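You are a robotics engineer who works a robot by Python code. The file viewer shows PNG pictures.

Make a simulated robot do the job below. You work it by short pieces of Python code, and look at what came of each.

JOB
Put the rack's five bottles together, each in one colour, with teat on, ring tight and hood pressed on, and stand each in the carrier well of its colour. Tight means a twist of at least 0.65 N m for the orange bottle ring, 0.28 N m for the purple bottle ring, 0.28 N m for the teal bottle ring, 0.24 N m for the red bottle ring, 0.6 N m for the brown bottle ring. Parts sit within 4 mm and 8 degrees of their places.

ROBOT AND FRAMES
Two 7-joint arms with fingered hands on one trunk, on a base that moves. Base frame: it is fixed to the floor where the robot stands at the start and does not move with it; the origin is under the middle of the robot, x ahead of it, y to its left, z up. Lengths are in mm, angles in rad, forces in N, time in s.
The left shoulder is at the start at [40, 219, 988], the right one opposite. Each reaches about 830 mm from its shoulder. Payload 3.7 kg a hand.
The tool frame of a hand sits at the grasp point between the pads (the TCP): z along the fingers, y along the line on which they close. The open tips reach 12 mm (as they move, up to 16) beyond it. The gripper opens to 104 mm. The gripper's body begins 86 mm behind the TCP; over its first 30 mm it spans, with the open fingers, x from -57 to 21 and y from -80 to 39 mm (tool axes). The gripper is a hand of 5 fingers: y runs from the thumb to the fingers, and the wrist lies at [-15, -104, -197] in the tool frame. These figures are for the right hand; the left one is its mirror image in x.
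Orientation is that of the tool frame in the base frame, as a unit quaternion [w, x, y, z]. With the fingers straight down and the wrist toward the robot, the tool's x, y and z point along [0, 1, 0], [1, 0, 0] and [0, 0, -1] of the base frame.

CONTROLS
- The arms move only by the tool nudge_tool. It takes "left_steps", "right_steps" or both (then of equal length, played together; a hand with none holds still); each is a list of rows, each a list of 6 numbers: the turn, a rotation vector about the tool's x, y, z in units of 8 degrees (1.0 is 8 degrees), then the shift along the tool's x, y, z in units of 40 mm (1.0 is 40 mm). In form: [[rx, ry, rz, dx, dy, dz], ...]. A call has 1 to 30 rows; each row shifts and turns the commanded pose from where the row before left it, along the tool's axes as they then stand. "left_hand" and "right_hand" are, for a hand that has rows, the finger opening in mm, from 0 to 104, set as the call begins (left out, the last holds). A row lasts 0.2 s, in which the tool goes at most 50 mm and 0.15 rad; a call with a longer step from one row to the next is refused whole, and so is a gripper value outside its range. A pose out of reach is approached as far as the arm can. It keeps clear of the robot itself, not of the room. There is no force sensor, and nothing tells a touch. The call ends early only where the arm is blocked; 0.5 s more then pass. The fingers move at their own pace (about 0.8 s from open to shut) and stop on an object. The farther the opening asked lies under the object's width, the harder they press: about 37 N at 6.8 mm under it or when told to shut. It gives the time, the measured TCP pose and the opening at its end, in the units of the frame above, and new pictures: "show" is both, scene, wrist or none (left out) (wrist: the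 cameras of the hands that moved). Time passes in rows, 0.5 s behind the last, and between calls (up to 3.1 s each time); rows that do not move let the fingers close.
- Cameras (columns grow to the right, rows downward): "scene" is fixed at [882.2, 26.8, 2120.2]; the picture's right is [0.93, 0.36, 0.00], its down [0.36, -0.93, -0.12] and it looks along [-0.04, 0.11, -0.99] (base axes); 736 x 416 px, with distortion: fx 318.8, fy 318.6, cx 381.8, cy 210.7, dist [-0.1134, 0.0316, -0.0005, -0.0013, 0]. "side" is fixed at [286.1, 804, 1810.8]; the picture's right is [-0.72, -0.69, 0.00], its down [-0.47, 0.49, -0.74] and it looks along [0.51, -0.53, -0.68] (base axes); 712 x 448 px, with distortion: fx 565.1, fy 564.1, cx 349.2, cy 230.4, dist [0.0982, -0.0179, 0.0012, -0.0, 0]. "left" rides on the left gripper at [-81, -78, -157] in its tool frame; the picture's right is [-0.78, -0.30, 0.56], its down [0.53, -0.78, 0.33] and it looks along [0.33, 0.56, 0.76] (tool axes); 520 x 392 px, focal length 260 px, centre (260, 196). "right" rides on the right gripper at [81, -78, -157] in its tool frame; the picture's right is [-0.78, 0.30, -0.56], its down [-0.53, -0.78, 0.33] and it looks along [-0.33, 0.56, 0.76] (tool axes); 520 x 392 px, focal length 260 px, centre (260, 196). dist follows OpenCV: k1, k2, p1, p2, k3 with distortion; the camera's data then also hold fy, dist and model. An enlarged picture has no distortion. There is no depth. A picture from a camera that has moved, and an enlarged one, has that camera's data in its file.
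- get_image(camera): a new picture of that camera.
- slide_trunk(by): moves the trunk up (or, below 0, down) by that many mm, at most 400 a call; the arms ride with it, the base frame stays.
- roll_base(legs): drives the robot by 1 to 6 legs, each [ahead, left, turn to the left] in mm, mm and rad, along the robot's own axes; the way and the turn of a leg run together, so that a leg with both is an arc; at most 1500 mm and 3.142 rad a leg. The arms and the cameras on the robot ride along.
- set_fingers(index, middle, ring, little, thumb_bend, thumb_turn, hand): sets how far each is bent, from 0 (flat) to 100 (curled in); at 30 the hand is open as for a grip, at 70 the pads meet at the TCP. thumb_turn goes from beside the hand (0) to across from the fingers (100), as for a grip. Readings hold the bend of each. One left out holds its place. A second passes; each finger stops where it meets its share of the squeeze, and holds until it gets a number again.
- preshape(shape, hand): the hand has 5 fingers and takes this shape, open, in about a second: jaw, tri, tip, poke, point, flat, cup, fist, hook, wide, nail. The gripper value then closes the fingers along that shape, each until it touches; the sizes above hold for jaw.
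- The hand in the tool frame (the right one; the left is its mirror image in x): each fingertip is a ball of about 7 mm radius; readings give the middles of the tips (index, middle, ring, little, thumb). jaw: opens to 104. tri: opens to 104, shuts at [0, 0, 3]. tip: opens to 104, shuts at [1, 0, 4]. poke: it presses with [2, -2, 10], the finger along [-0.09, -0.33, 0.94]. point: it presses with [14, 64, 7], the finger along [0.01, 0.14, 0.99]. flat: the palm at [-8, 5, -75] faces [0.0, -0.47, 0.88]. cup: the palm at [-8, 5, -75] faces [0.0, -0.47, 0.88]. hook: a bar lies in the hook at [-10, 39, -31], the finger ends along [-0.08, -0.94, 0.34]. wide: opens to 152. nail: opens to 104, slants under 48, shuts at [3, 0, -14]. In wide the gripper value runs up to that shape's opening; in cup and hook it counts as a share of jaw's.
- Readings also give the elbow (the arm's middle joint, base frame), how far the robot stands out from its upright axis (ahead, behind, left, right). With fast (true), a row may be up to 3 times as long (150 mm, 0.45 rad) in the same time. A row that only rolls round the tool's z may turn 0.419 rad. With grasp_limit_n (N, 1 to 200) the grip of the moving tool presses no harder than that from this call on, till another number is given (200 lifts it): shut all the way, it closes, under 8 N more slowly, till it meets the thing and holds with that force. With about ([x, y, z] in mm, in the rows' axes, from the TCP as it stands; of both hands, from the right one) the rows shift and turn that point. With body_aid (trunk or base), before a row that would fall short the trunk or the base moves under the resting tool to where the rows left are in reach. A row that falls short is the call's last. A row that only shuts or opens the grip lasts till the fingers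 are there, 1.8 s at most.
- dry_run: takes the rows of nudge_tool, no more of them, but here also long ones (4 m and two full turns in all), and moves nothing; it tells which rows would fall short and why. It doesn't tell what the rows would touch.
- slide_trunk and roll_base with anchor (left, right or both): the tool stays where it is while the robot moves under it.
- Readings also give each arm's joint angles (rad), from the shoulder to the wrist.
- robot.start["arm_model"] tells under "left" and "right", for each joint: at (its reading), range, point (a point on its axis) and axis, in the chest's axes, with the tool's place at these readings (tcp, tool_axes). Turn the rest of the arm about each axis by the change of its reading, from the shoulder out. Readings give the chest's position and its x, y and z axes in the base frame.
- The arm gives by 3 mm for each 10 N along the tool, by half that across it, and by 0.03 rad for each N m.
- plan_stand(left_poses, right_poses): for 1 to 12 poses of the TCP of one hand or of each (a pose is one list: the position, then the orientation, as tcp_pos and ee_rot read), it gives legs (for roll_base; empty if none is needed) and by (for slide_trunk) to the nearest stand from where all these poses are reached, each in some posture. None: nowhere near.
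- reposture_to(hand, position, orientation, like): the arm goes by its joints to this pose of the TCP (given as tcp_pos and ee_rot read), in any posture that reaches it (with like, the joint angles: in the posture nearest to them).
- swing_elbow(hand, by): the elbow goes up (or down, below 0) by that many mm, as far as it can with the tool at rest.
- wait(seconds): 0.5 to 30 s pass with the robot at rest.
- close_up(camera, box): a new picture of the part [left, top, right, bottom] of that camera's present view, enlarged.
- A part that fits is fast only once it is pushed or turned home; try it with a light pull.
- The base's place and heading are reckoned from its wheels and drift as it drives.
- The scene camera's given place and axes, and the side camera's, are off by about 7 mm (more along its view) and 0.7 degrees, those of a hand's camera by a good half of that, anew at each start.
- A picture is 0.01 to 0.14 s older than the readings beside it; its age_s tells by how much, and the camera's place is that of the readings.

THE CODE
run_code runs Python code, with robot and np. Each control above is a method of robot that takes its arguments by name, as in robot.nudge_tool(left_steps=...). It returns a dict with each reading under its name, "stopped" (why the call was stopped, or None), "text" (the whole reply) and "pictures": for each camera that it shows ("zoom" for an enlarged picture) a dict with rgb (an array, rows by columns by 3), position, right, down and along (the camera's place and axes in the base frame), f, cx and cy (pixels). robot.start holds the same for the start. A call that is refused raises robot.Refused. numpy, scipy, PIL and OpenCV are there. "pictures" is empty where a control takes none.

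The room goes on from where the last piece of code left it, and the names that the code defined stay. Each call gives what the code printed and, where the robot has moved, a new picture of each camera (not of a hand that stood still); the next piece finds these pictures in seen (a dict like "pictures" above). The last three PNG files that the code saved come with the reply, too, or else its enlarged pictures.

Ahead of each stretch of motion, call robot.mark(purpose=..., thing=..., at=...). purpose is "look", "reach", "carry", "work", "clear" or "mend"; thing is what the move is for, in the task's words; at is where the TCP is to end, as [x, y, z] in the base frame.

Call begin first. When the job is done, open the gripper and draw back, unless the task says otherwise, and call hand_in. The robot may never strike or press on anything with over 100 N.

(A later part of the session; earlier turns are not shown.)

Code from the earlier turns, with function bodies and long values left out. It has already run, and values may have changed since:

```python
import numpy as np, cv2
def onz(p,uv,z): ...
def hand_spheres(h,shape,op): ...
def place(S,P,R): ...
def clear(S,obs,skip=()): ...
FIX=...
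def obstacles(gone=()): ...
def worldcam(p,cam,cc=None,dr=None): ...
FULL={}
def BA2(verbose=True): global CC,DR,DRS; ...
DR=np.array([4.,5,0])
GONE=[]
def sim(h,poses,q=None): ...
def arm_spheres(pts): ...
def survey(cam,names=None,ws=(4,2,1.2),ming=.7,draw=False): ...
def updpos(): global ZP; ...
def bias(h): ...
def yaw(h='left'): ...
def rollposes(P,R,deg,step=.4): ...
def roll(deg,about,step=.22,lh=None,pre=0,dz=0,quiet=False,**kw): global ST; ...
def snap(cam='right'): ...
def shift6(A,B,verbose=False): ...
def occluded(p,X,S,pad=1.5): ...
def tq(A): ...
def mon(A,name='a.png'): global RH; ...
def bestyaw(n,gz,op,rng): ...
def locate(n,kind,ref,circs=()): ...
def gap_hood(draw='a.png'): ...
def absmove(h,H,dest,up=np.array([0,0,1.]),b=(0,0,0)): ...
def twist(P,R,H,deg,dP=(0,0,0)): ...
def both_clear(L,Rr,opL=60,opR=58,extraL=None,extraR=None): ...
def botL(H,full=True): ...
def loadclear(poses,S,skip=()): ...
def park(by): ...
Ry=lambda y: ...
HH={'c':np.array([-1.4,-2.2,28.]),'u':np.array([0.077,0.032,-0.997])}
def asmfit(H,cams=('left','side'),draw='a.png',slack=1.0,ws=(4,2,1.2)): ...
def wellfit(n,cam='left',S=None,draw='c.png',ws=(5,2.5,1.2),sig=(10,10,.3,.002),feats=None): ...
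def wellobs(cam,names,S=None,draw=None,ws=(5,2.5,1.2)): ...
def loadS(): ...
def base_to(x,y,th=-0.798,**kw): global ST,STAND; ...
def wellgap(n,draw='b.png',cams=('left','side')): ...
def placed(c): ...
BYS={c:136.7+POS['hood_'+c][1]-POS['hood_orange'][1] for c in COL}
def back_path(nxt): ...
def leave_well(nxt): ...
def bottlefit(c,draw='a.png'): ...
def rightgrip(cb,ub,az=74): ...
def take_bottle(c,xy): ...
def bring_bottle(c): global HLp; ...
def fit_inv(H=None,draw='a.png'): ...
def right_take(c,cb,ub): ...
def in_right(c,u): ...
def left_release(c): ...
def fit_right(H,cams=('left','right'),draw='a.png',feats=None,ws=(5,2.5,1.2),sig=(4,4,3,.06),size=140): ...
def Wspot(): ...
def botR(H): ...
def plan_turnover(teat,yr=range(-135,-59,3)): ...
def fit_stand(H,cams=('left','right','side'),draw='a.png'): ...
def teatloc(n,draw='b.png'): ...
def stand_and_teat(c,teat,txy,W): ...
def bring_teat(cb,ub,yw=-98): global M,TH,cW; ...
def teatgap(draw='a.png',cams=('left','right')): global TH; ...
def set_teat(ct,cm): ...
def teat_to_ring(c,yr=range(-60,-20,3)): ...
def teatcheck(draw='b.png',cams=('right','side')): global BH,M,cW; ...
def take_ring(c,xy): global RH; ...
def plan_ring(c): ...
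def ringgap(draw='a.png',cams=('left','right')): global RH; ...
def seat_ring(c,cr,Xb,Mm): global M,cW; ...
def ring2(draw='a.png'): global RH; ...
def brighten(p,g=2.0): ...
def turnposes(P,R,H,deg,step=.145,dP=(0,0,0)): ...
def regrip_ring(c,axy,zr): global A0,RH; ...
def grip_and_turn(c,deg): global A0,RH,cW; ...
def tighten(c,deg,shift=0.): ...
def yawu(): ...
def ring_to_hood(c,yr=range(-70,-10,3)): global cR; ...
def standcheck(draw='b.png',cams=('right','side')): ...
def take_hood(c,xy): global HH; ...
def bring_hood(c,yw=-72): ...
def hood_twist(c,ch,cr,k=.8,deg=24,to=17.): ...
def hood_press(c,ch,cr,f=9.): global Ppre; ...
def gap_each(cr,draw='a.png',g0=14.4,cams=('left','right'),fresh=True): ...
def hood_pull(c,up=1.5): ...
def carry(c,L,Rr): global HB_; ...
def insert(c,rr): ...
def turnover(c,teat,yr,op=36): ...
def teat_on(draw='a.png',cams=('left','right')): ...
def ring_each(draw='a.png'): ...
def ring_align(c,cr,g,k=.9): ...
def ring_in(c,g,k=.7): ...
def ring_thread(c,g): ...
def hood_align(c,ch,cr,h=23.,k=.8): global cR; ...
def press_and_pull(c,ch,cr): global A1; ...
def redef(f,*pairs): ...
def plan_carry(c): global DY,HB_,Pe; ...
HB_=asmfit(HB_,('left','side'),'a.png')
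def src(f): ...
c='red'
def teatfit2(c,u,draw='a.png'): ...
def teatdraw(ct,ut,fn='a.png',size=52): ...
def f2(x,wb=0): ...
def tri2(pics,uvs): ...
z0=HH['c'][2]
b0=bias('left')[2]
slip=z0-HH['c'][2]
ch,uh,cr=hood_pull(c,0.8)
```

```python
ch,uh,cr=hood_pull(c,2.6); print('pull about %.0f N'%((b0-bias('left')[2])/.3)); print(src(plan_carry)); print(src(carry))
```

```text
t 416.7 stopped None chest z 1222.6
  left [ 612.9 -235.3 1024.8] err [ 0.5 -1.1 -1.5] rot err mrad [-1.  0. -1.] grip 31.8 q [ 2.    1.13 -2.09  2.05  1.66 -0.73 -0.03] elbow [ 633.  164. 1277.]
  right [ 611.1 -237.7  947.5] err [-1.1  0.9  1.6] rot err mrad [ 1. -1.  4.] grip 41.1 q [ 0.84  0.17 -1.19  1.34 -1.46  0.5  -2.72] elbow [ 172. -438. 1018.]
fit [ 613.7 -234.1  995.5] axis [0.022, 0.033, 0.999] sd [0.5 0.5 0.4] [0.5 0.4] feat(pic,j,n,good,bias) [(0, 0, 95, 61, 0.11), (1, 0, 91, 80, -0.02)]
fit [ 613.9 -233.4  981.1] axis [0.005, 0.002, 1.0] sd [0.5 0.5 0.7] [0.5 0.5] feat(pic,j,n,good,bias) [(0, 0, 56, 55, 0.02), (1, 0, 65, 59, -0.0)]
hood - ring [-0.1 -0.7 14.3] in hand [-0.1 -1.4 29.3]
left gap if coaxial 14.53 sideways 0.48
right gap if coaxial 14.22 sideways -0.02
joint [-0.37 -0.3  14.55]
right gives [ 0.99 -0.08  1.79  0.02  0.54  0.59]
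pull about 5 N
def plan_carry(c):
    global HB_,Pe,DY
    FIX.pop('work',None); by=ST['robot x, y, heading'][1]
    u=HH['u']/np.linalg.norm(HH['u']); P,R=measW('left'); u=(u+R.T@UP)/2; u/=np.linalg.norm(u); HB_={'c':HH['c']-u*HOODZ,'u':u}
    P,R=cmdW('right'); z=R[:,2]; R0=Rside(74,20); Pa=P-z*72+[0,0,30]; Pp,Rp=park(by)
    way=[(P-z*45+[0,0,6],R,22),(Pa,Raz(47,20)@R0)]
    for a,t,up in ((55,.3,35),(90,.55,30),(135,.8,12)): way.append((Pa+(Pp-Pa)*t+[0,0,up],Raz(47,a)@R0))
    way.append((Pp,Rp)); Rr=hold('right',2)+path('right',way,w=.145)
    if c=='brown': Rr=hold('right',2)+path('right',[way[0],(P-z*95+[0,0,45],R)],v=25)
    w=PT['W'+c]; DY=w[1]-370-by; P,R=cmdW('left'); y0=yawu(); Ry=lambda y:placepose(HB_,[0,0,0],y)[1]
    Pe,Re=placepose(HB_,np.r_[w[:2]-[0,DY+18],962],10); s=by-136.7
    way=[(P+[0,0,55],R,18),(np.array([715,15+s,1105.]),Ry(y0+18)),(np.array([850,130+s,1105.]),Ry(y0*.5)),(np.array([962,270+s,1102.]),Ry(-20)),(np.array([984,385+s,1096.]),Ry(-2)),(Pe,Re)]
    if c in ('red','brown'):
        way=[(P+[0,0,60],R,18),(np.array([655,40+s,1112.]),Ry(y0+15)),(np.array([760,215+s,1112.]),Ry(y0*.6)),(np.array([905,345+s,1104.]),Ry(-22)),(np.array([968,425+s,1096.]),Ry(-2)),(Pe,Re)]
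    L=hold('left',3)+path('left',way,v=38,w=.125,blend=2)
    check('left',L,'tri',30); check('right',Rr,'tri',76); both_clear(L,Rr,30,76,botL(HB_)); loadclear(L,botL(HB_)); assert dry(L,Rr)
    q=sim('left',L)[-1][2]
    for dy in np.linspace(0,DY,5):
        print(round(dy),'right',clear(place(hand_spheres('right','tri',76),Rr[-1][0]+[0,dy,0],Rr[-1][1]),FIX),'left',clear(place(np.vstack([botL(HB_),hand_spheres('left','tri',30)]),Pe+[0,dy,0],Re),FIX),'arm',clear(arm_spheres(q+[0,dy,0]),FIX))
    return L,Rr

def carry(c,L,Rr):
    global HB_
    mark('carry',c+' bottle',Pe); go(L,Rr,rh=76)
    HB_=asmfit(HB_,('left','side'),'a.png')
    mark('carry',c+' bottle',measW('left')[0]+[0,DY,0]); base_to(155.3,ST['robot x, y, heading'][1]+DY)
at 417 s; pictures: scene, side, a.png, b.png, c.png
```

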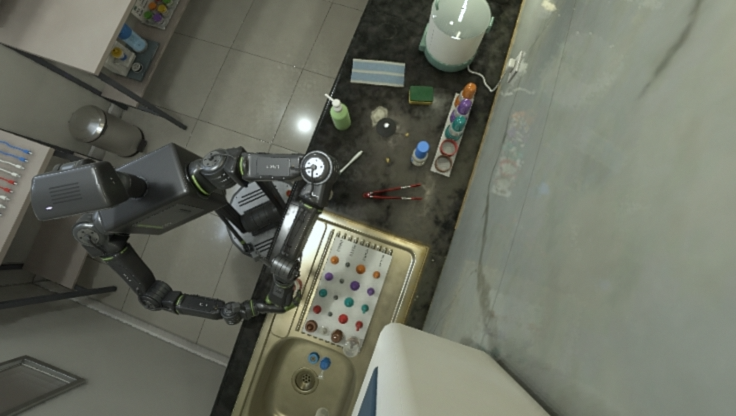

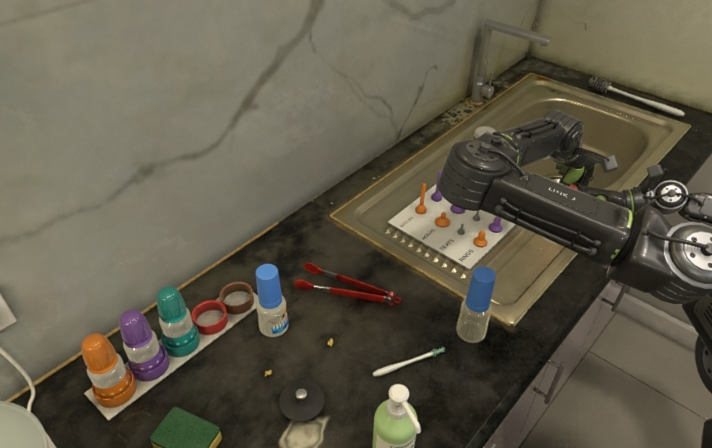

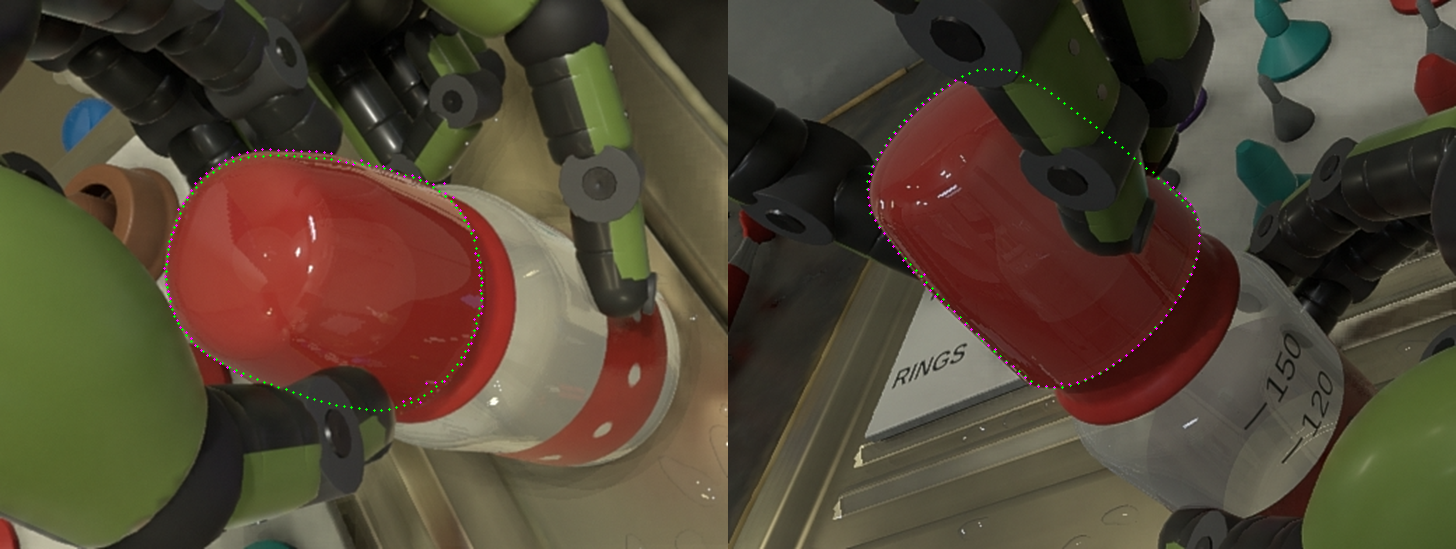

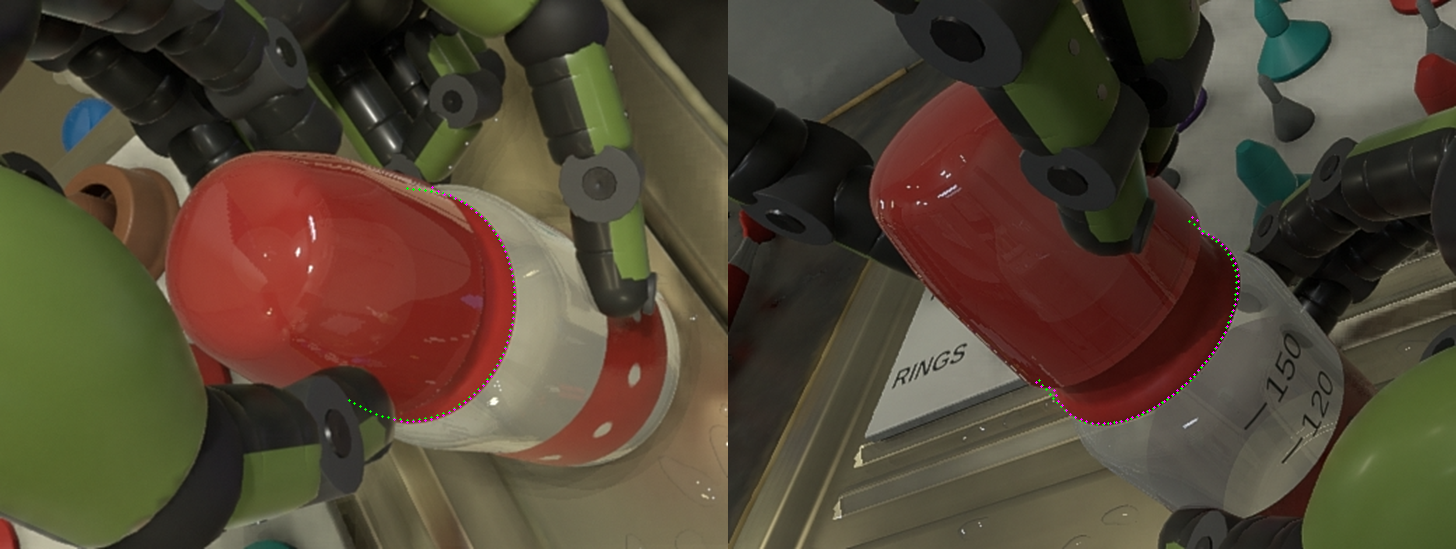

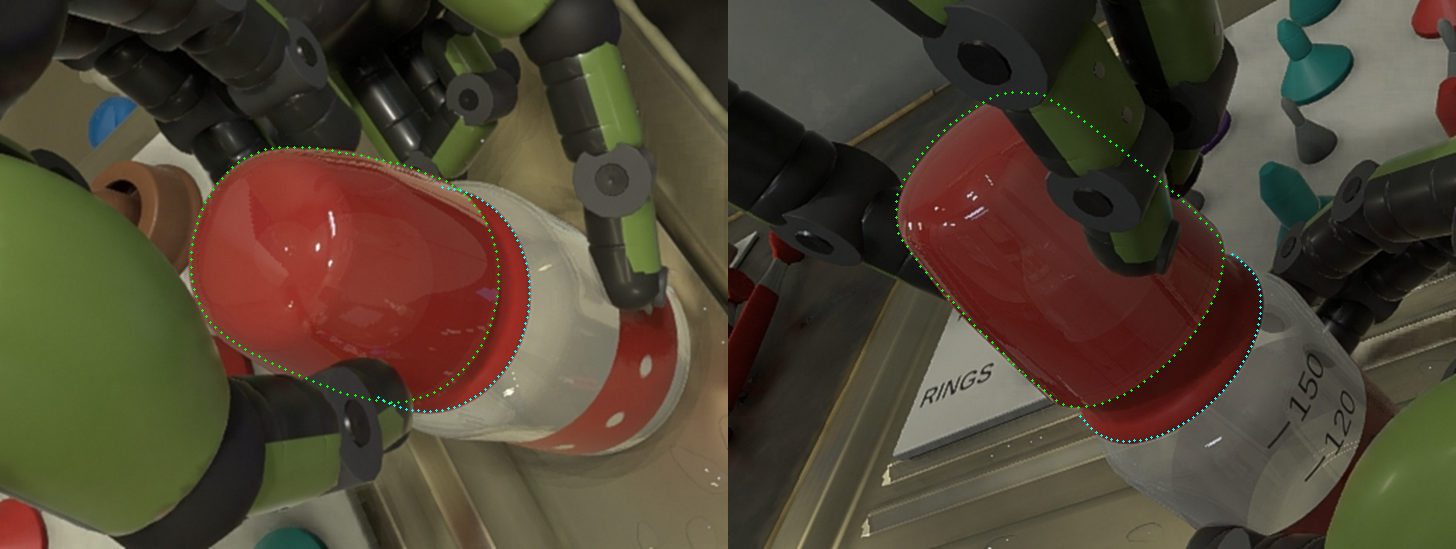

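```python
L,Rr=plan_carry(c)
print([np.round(p[0]).tolist() for p in L])
o=obstacles(GONE); print([(clear(place(botL(HB_),*p),o)[:2]) for p in L])
print([(clear(place(hand_spheres('left','tri',30),*p),o)[:2]) for p in L])
print([clear(arm_spheres(x[2]),FIX)[:2] for x in sim('left',L)])
```

```text
left 26 rows; clear (96.6, 'blueA', 25) over top 110 arm 54.8 ik err 0.000 margin 0.43 q [ 2.24  1.47 -2.05  0.67  1.34 -1.11  0.15] elbow [ 592.  253. 1245.]
right 28 rows; clear (49.4, 'rpeg_red', 0) over top 9 arm 462.5 ik err 0.001 margin 0.25 q [ 0.9   0.63 -1.21  1.71 -0.17  0.86 -0.45] elbow [  56. -518. 1064.]
between hands min 9 at 0 [9, 9, 9, 17, 27, 35, 44, 62, 93, 129, 168, 207]
load clear (37.6, 'rpeg_orange') at 11
dry: every row is in reach
0 right (386.5, 'blueB') left (83.3, 'blueA') arm (122.5, 'blueB')
42 right (346.6, 'blueB') left (56.4, 'blueA') arm (117.9, 'soap')
83 right (307.2, 'blueB') left (40.2, 'blueA') arm (98.5, 'soap')
125 right (268.3, 'blueB') left (40.3, 'blueA') arm (87.2, 'soap')
167 right (230.2, 'blueB') left (30.5, 'placed_teal') arm (83.7, 'soap')
[[612.0, -234.0, 1026.0], [612.0, -234.0, 1026.0], [612.0, -234.0, 1026.0], [612.0, -234.0, 1031.0], [612.0, -234.0, 1044.0], [612.0, -234.0, 1061.0], [614.0, -231.0, 1079.0], [623.0, -214.0, 1092.0], [640.0, -183.0, 1103.0], [658.0, -151.0, 1110.0], [677.0, -119.0, 1112.0], [696.0, -87.0, 1112.0], [716.0, -54.0, 1112.0], [735.0, -22.0, 1112.0], [756.0, 9.0, 1112.0], [780.0, 37.0, 1111.0], [808.0, 63.0, 1109.0], [836.0, 88.0, 1108.0], [864.0, 113.0, 1106.0], [892.0, 138.0, 1105.0], [917.0, 165.0, 1102.0], [940.0, 193.0, 1100.0], [960.0, 223.0, 1097.0], [974.0, 256.0, 1094.0], [980.0, 283.0, 1092.0], [982.0, 292.0, 1091.0]]
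[(69.9, 'rpeg_teal'), (69.9, 'rpeg_teal'), (69.9, 'rpeg_teal'), (70.2, 'rpeg_teal'), (72.3, 'rpeg_teal'), (77.8, 'rpeg_teal'), (79.5, 'rpeg_teal'), (74.9, 'rpeg_teal'), (67.6, 'rpeg_purple'), (55.4, 'rpeg_purple'), (49.1, 'rpeg_orange'), (37.6, 'rpeg_orange'), (41.5, 'rpeg_orange'), (60.5, 'rpeg_orange'), (88.2, 'rpeg_orange'), (108.5, 'hpeg_orange'), (124.7, 'hpeg_orange'), (147.0, 'hpeg_orange'), (167.7, 'bpeg_orange'), (191.1, 'bpeg_orange'), (174.0, 'blueA'), (151.0, 'blueA'), (130.0, 'blueA'), (106.8, 'blueA'), (88.7, 'blueA'), (83.3, 'blueA')]
[(123.9, 'rpeg_teal'), (123.9, 'rpeg_teal'), (123.9, 'rpeg_teal'), (126.6, 'rpeg_teal'), (135.5, 'rpeg_teal'), (148.5, 'rpeg_red'), (160.7, 'rpeg_teal'), (164.0, 'rpeg_teal'), (165.2, 'rpeg_teal'), (165.2, 'rpeg_purple'), (163.1, 'rpeg_purple'), (161.3, 'rpeg_orange'), (161.1, 'rpeg_orange'), (151.5, 'blueB'), (146.4, 'blueB'), (152.0, 'blueB'), (166.5, 'blueB'), (183.1, 'bpeg_orange'), (199.4, 'bpeg_orange'), (208.5, 'blueA'), (185.2, 'blueA'), (163.6, 'blueA'), (144.7, 'blueA'), (121.0, 'blueA'), (102.3, 'blueA'), (96.6, 'blueA')]
[(133.0, 'blueB'), (133.0, 'blueB'), (133.0, 'blueB'), (133.7, 'blueB'), (136.0, 'blueB'), (139.1, 'blueB'), (141.7, 'blueB'), (141.1, 'blueB'), (137.3, 'blueB'), (132.2, 'blueB'), (124.3, 'blueB'), (112.0, 'soap'), (89.2, 'soap'), (71.5, 'soap'), (59.6, 'soap'), (54.8, 'soap'), (55.4, 'soap'), (58.9, 'soap'), (65.4, 'soap'), (74.8, 'soap'), (85.7, 'soap'), (98.5, 'soap'), (114.5, 'soap'), (120.2, 'blueB'), (121.9, 'blueB'), (122.5, 'blueB')]
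at 417 s; pictures: scene, side
```

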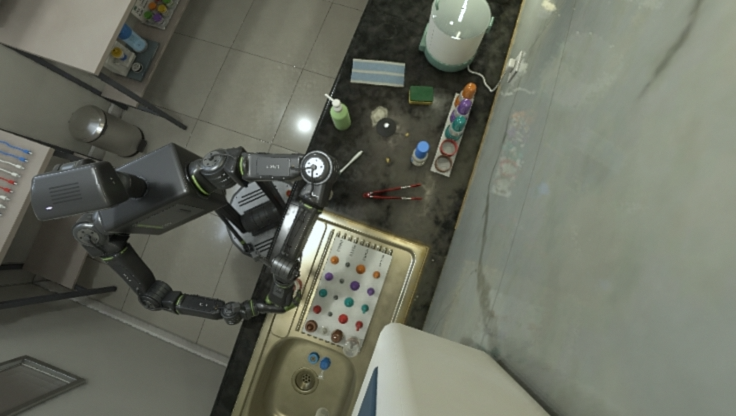

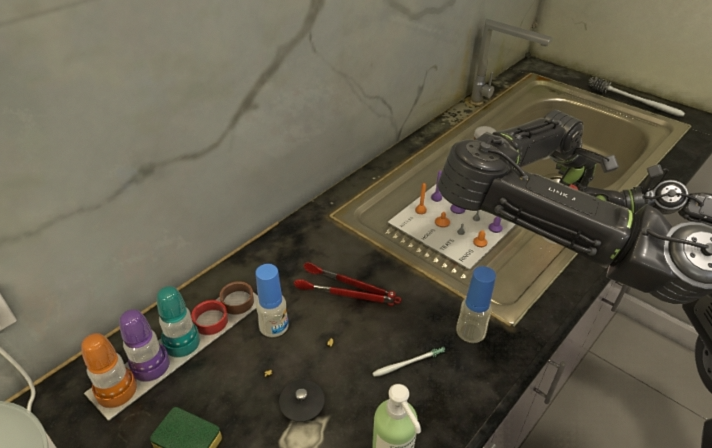

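```python
carry(c,L,Rr)
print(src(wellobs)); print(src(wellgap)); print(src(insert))
```

```text
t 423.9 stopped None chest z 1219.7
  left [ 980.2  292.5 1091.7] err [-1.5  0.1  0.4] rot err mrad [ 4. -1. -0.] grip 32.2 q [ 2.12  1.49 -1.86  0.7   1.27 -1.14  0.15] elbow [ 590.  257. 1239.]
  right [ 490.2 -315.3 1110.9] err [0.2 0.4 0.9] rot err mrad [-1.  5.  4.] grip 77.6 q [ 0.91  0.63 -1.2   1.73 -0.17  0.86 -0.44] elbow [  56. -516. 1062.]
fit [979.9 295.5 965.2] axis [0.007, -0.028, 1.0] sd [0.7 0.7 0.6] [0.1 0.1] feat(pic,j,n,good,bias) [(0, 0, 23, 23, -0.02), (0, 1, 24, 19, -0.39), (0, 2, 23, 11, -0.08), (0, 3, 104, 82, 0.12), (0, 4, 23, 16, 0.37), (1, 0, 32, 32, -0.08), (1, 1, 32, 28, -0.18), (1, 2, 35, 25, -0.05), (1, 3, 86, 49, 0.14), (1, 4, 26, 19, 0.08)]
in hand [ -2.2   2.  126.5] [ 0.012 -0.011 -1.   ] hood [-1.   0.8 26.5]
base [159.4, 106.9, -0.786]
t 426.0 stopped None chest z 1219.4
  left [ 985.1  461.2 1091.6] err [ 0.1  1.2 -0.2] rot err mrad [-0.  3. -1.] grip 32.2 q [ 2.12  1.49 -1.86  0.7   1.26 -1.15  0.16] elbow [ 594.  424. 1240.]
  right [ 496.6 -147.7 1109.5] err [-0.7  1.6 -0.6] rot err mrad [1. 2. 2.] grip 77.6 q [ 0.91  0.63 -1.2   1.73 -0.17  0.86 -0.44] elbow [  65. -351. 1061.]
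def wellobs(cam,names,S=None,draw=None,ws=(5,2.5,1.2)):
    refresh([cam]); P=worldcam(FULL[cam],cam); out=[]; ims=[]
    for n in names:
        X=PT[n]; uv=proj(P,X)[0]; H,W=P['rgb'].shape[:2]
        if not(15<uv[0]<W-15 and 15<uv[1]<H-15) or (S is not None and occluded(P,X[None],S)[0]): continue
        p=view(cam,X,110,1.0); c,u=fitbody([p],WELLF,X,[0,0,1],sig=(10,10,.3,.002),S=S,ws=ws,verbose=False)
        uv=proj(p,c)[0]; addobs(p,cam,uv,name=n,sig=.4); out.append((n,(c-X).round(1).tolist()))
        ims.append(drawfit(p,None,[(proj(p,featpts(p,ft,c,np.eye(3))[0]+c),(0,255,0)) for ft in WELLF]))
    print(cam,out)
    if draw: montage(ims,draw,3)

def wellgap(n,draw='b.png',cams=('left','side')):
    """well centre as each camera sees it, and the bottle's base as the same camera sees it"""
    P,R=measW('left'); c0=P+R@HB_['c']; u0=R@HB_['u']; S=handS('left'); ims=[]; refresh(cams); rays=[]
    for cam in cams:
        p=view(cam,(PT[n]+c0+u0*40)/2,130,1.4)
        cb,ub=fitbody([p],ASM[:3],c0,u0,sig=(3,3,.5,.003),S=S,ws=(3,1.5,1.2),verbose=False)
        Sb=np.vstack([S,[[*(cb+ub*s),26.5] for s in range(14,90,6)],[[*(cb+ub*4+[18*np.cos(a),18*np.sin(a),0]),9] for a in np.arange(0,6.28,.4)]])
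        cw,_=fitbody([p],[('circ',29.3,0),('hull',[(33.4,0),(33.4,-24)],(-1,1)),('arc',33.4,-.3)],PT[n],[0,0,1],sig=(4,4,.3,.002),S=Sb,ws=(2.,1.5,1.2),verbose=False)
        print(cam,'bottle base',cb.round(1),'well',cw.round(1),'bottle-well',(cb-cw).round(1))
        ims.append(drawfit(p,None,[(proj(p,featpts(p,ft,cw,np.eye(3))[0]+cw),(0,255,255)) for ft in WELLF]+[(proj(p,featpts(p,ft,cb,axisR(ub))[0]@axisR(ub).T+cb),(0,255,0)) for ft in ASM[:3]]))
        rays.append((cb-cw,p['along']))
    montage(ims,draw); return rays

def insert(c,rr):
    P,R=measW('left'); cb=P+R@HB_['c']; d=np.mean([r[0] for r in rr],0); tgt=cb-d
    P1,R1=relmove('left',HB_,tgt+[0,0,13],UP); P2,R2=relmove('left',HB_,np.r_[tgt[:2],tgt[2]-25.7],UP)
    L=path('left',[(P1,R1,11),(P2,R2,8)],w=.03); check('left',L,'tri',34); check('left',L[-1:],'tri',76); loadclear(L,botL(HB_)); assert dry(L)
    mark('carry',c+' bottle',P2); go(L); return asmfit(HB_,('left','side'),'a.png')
at 426 s; pictures: scene, right, left, side, a.png
```

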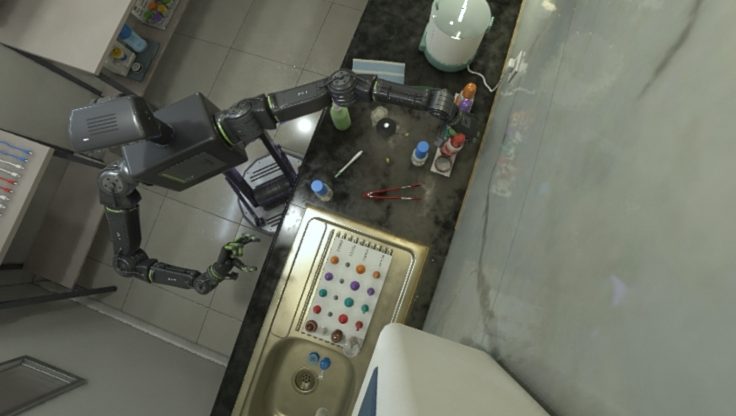

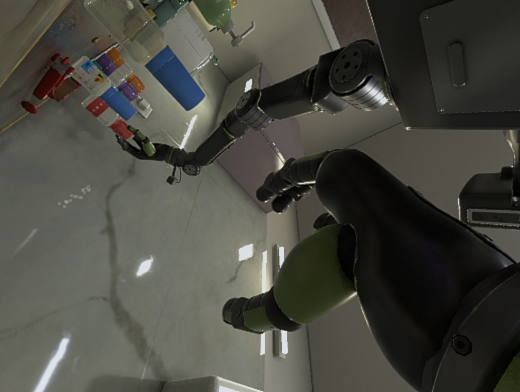

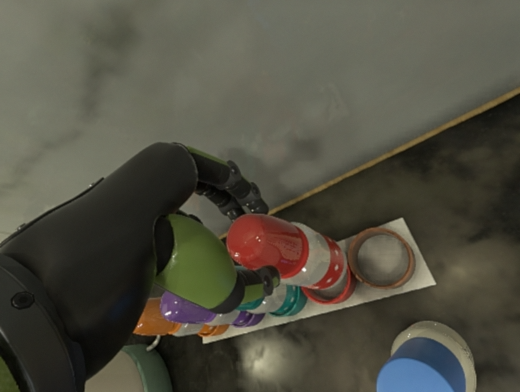

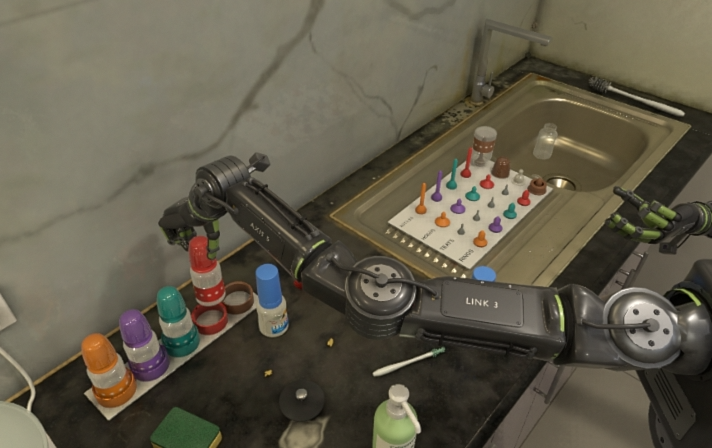

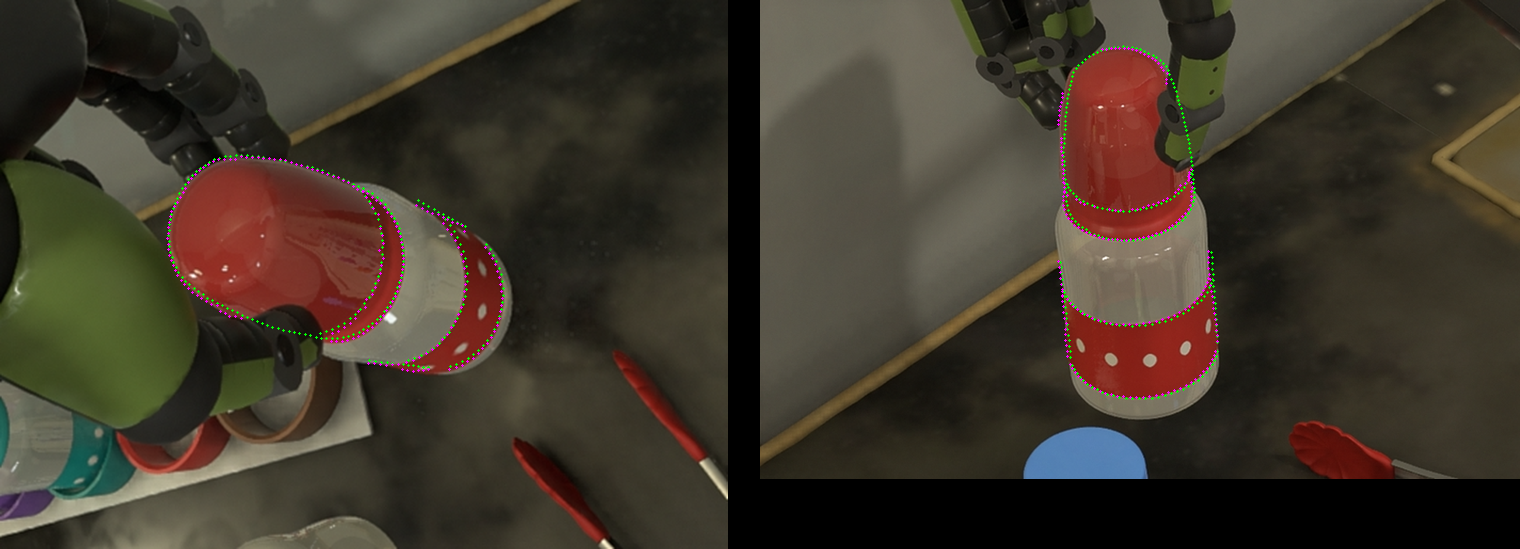

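```python
wellobs('left',['Wbrown'],loadS(),draw='c.png',ws=(8,4,2,1.2)); BA2(False); updpos(); print(DR)
HB_=asmfit(HB_,('left','side'),'a.png'); rr=wellgap('W'+c)
```

```text
left [('Wbrown', [-2.9, -0.2, -0.2])]
[ 0.04  -4.437 -0.001]
fit [987.5 461.7 964.5] axis [0.009, -0.025, 1.0] sd [0.7 0.7 0.6] [0.1 0.1] feat(pic,j,n,good,bias) [(0, 0, 23, 21, -0.12), (0, 1, 24, 10, -0.57), (0, 2, 23, 13, 0.02), (0, 3, 105, 86, 0.09), (0, 4, 20, 13, 0.38), (1, 0, 32, 32, -0.04), (1, 1, 32, 30, -0.18), (1, 2, 34, 23, -0.31), (1, 3, 87, 73, 0.26), (1, 4, 25, 20, 0.17)]
in hand [ -4.5   1.2 127. ] [ 0.012 -0.009 -1.   ] hood [-3.4  0.2 27. ]
left bottle base [986.7 462.2 964.6] well [979.9 478.1 931.9] bottle-well [  6.8 -15.9  32.7]
side bottle base [987.7 461.2 964.5] well [980.6 477.1 931.9] bottle-well [  7.1 -15.9  32.6]
at 426 s; pictures: c.png, a.png, b.png
```

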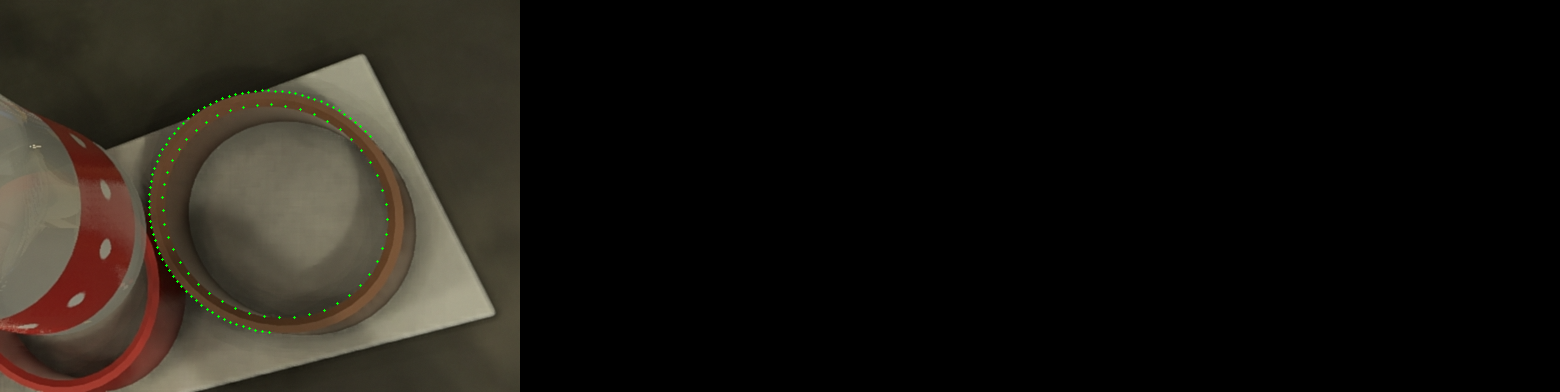

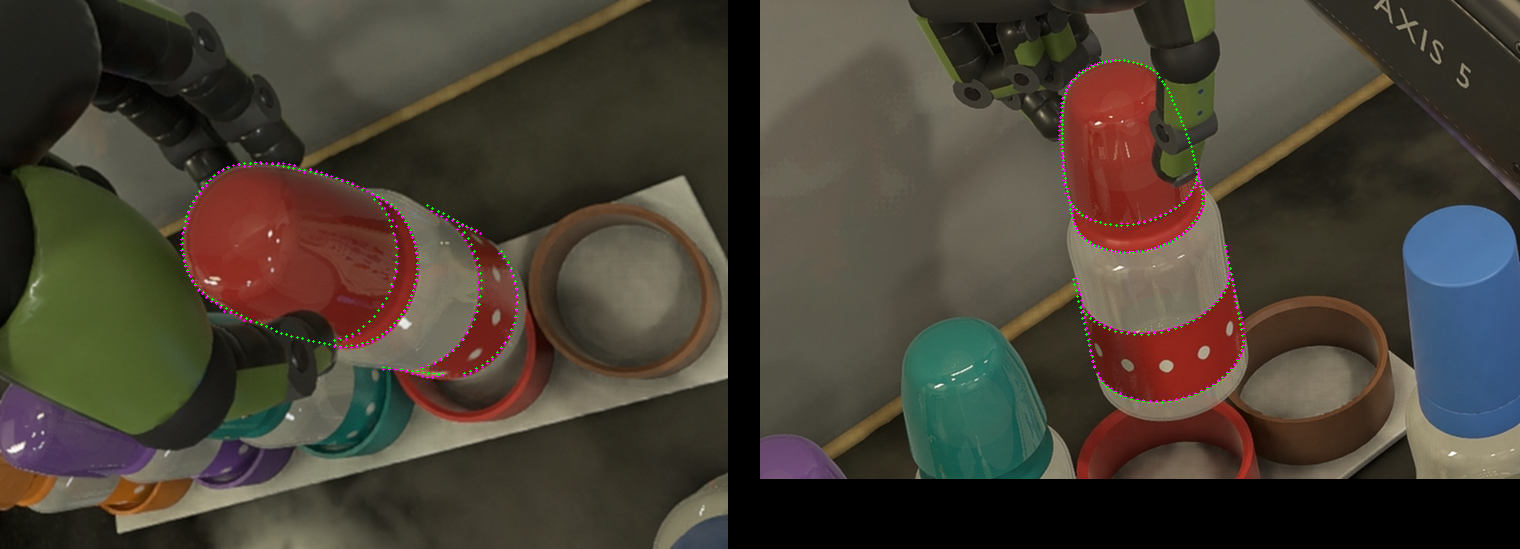

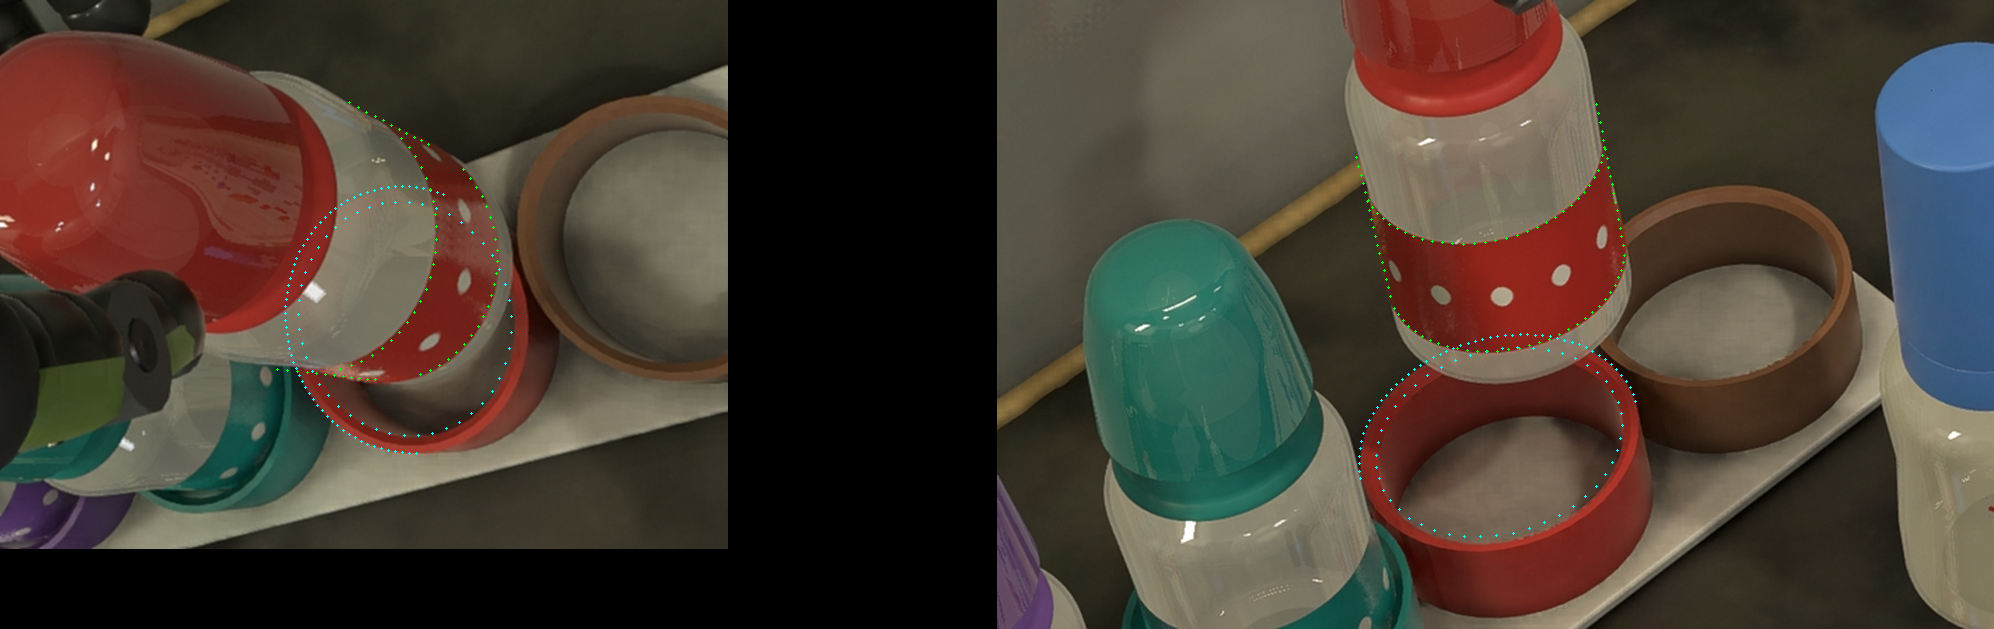

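```python
HB_=insert(c,rr); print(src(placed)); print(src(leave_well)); print(BYS)
```

```text
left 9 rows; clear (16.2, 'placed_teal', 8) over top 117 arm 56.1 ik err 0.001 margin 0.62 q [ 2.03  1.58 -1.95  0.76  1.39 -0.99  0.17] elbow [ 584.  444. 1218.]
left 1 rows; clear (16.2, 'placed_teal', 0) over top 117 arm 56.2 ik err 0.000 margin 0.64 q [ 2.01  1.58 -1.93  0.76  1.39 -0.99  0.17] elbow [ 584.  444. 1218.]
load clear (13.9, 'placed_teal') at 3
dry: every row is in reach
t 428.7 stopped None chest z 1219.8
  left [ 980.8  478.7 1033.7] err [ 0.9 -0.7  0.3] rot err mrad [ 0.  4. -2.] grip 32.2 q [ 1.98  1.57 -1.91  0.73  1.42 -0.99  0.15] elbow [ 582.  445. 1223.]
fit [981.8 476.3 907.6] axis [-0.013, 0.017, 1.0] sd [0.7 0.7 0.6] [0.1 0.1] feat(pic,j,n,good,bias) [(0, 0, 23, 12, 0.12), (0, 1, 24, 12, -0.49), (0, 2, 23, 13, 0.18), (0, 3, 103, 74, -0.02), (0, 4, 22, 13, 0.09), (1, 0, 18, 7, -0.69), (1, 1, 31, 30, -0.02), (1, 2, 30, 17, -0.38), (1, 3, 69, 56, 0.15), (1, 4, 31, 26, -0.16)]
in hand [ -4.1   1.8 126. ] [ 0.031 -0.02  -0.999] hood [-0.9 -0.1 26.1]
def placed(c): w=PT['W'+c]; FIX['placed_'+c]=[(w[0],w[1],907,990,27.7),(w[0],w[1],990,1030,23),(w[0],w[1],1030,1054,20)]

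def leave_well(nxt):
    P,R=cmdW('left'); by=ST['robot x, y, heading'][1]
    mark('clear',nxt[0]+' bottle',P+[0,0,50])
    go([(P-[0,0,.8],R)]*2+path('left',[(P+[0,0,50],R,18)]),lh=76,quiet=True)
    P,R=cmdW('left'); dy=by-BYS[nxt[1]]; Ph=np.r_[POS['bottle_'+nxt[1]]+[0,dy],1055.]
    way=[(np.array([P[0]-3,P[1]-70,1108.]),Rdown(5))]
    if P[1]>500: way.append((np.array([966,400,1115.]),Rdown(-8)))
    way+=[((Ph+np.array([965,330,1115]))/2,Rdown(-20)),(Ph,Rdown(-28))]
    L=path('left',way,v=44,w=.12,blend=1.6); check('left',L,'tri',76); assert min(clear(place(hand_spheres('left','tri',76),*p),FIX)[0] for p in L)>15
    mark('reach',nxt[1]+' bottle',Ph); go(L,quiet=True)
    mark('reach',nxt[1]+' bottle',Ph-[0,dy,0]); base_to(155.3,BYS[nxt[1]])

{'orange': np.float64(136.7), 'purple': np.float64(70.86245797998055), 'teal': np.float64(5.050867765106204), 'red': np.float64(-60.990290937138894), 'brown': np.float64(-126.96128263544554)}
at 429 s; pictures: scene, left, side, a.png
```

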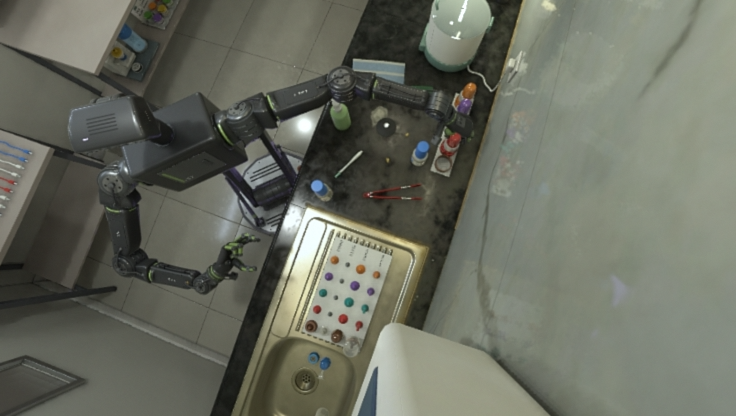

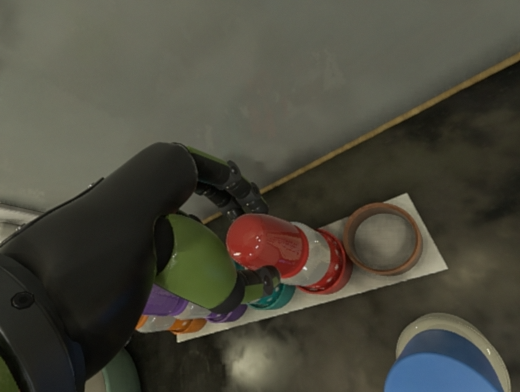

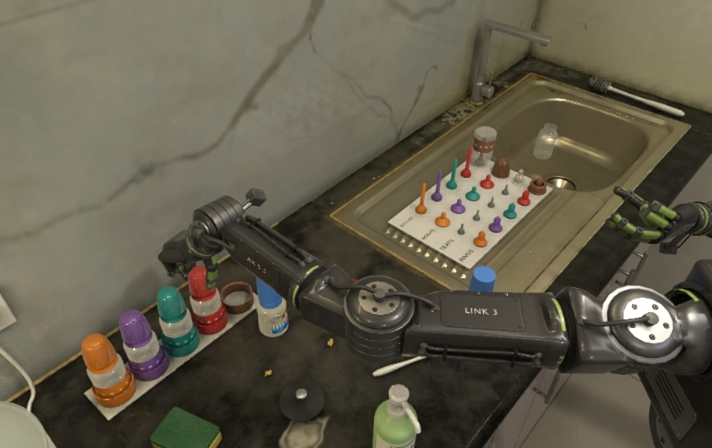

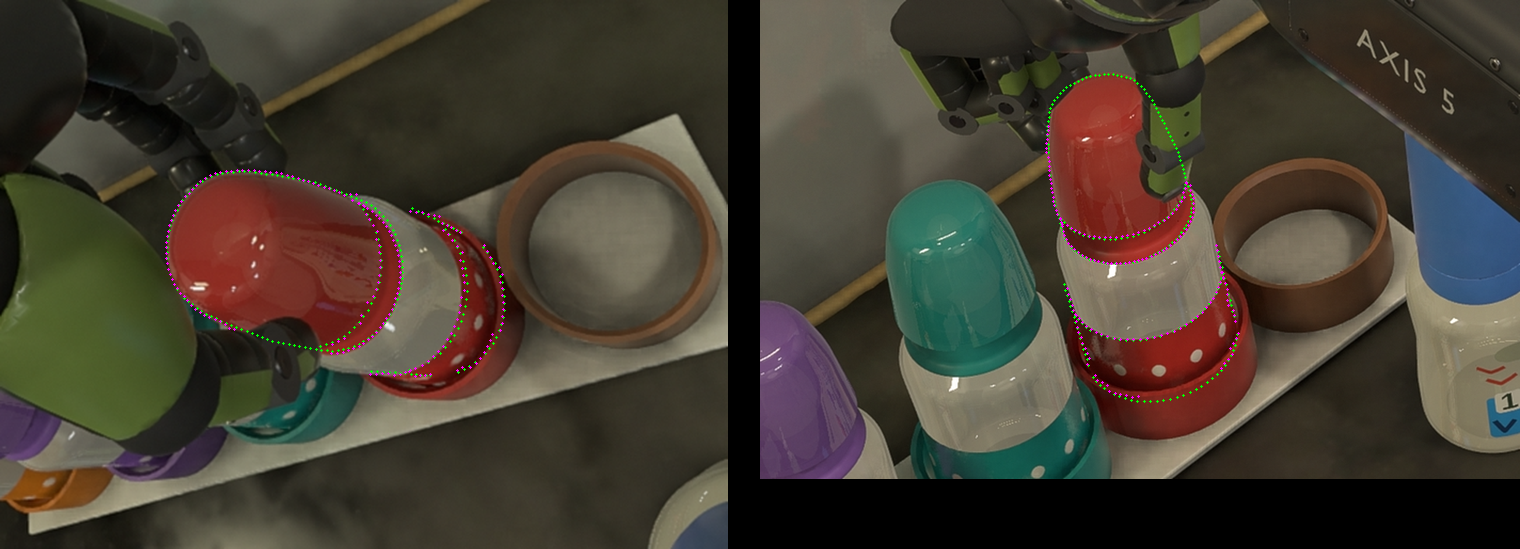

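```python
placed(c)
leave_well(('red','brown'))
survey('left',ws=(8,4,2,1.2),ming=.6); BA2(False); updpos(); print(DR)
c='brown'; cb,ub=bottlefit(c); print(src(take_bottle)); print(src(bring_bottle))
```

```text
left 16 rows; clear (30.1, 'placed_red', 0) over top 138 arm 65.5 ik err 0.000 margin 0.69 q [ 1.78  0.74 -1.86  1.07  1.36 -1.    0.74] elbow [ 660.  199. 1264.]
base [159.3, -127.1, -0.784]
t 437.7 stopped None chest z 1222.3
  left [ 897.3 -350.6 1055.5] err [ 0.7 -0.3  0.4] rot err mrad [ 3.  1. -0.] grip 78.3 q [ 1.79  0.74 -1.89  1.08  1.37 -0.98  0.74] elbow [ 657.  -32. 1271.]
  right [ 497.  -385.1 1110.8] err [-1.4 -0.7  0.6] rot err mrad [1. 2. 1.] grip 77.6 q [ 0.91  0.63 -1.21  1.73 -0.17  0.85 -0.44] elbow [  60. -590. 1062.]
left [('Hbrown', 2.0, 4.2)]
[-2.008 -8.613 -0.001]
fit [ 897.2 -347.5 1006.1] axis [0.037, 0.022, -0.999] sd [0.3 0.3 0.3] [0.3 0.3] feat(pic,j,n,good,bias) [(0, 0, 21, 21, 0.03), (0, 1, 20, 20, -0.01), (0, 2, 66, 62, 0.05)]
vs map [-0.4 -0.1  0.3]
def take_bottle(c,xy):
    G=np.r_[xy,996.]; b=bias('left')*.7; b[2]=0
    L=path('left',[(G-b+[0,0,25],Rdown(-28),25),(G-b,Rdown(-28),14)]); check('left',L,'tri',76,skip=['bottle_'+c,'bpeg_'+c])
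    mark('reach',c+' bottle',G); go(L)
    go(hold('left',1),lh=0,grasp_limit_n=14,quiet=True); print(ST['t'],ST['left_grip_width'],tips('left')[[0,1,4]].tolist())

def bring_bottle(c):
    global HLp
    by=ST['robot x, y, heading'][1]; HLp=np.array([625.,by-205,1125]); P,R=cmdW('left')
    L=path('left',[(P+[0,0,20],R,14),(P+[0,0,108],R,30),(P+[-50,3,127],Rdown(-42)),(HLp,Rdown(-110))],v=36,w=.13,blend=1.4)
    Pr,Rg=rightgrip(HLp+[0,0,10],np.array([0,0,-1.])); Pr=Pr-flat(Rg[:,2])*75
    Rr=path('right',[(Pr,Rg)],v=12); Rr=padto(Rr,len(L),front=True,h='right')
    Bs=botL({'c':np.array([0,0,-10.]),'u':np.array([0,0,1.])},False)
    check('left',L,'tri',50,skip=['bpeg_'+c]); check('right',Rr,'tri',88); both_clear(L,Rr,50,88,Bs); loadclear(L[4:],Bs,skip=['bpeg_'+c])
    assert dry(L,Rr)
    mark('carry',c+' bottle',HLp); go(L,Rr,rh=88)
at 438 s; pictures: scene, right, left, side, a.png
```

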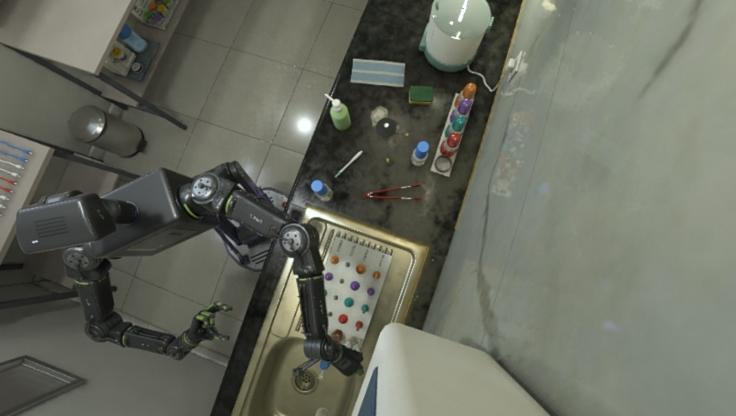

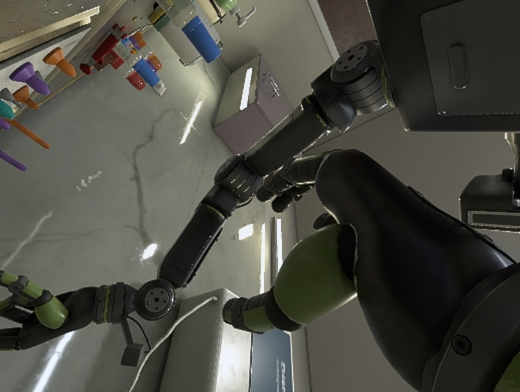

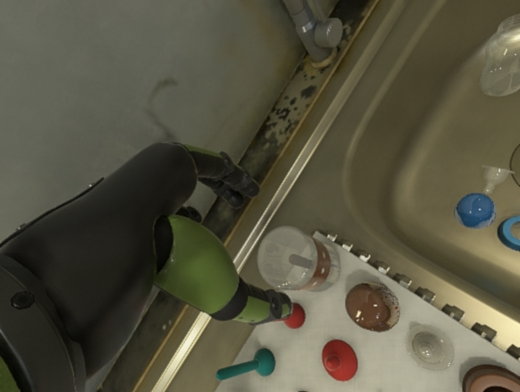

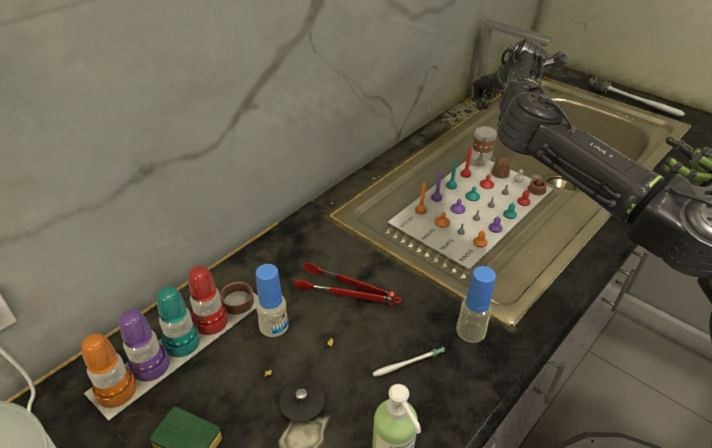

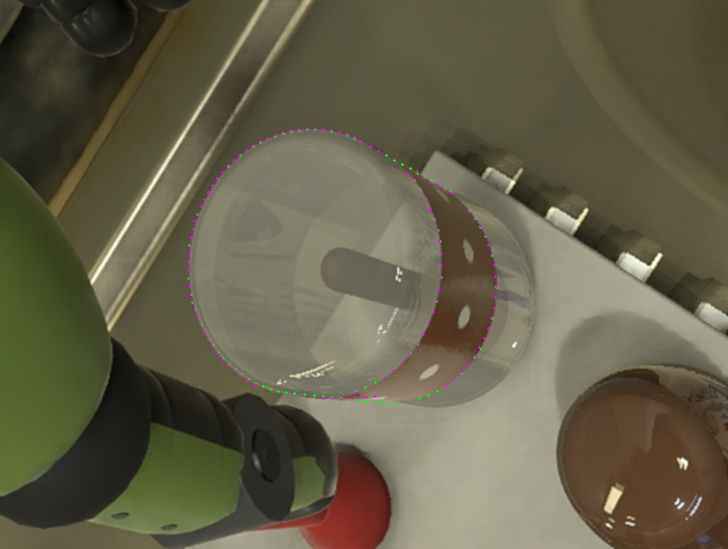

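```python
Pl=worldcam(FULL['left'],'left'); Ps=worldcam(FULL['side'],'side')
print('tap base',onz(Pl,np.array([320.,60]),905).round(), onz(Ps,np.array([480.,105]),905).round(), 'Wspot',Wspot())
take_bottle(c,cb[:2]); GONE.append('bottle_'+c)
```

```text
tap base [1093. -610.  905.] [1069. -605.  905.] Wspot [ 616.766 -302.1  ]
left 5 rows; clear (36.6, 'hood_brown', 4) over top 80 arm 163.3 ik err 0.001 margin 0.65 q [ 1.69  0.76 -1.92  1.09  1.32 -0.87  0.8 ] elbow [ 659.  -40. 1245.]
t 439.5 stopped None chest z 1221.5
  left [ 895.2 -347.4  995.8] err [-1.5 -0.1 -0.2] rot err mrad [2. 1. 4.] grip 78.3 q [ 1.69  0.76 -1.9   1.1   1.3  -0.89  0.8 ] elbow [ 658.  -28. 1245.]
441.2 47.5 [[-9.4, 29.2, 5.0], [9.2, 26.5, 4.4], [-0.3, -37.5, 2.9]]
at 441 s; pictures: scene, left, side
```

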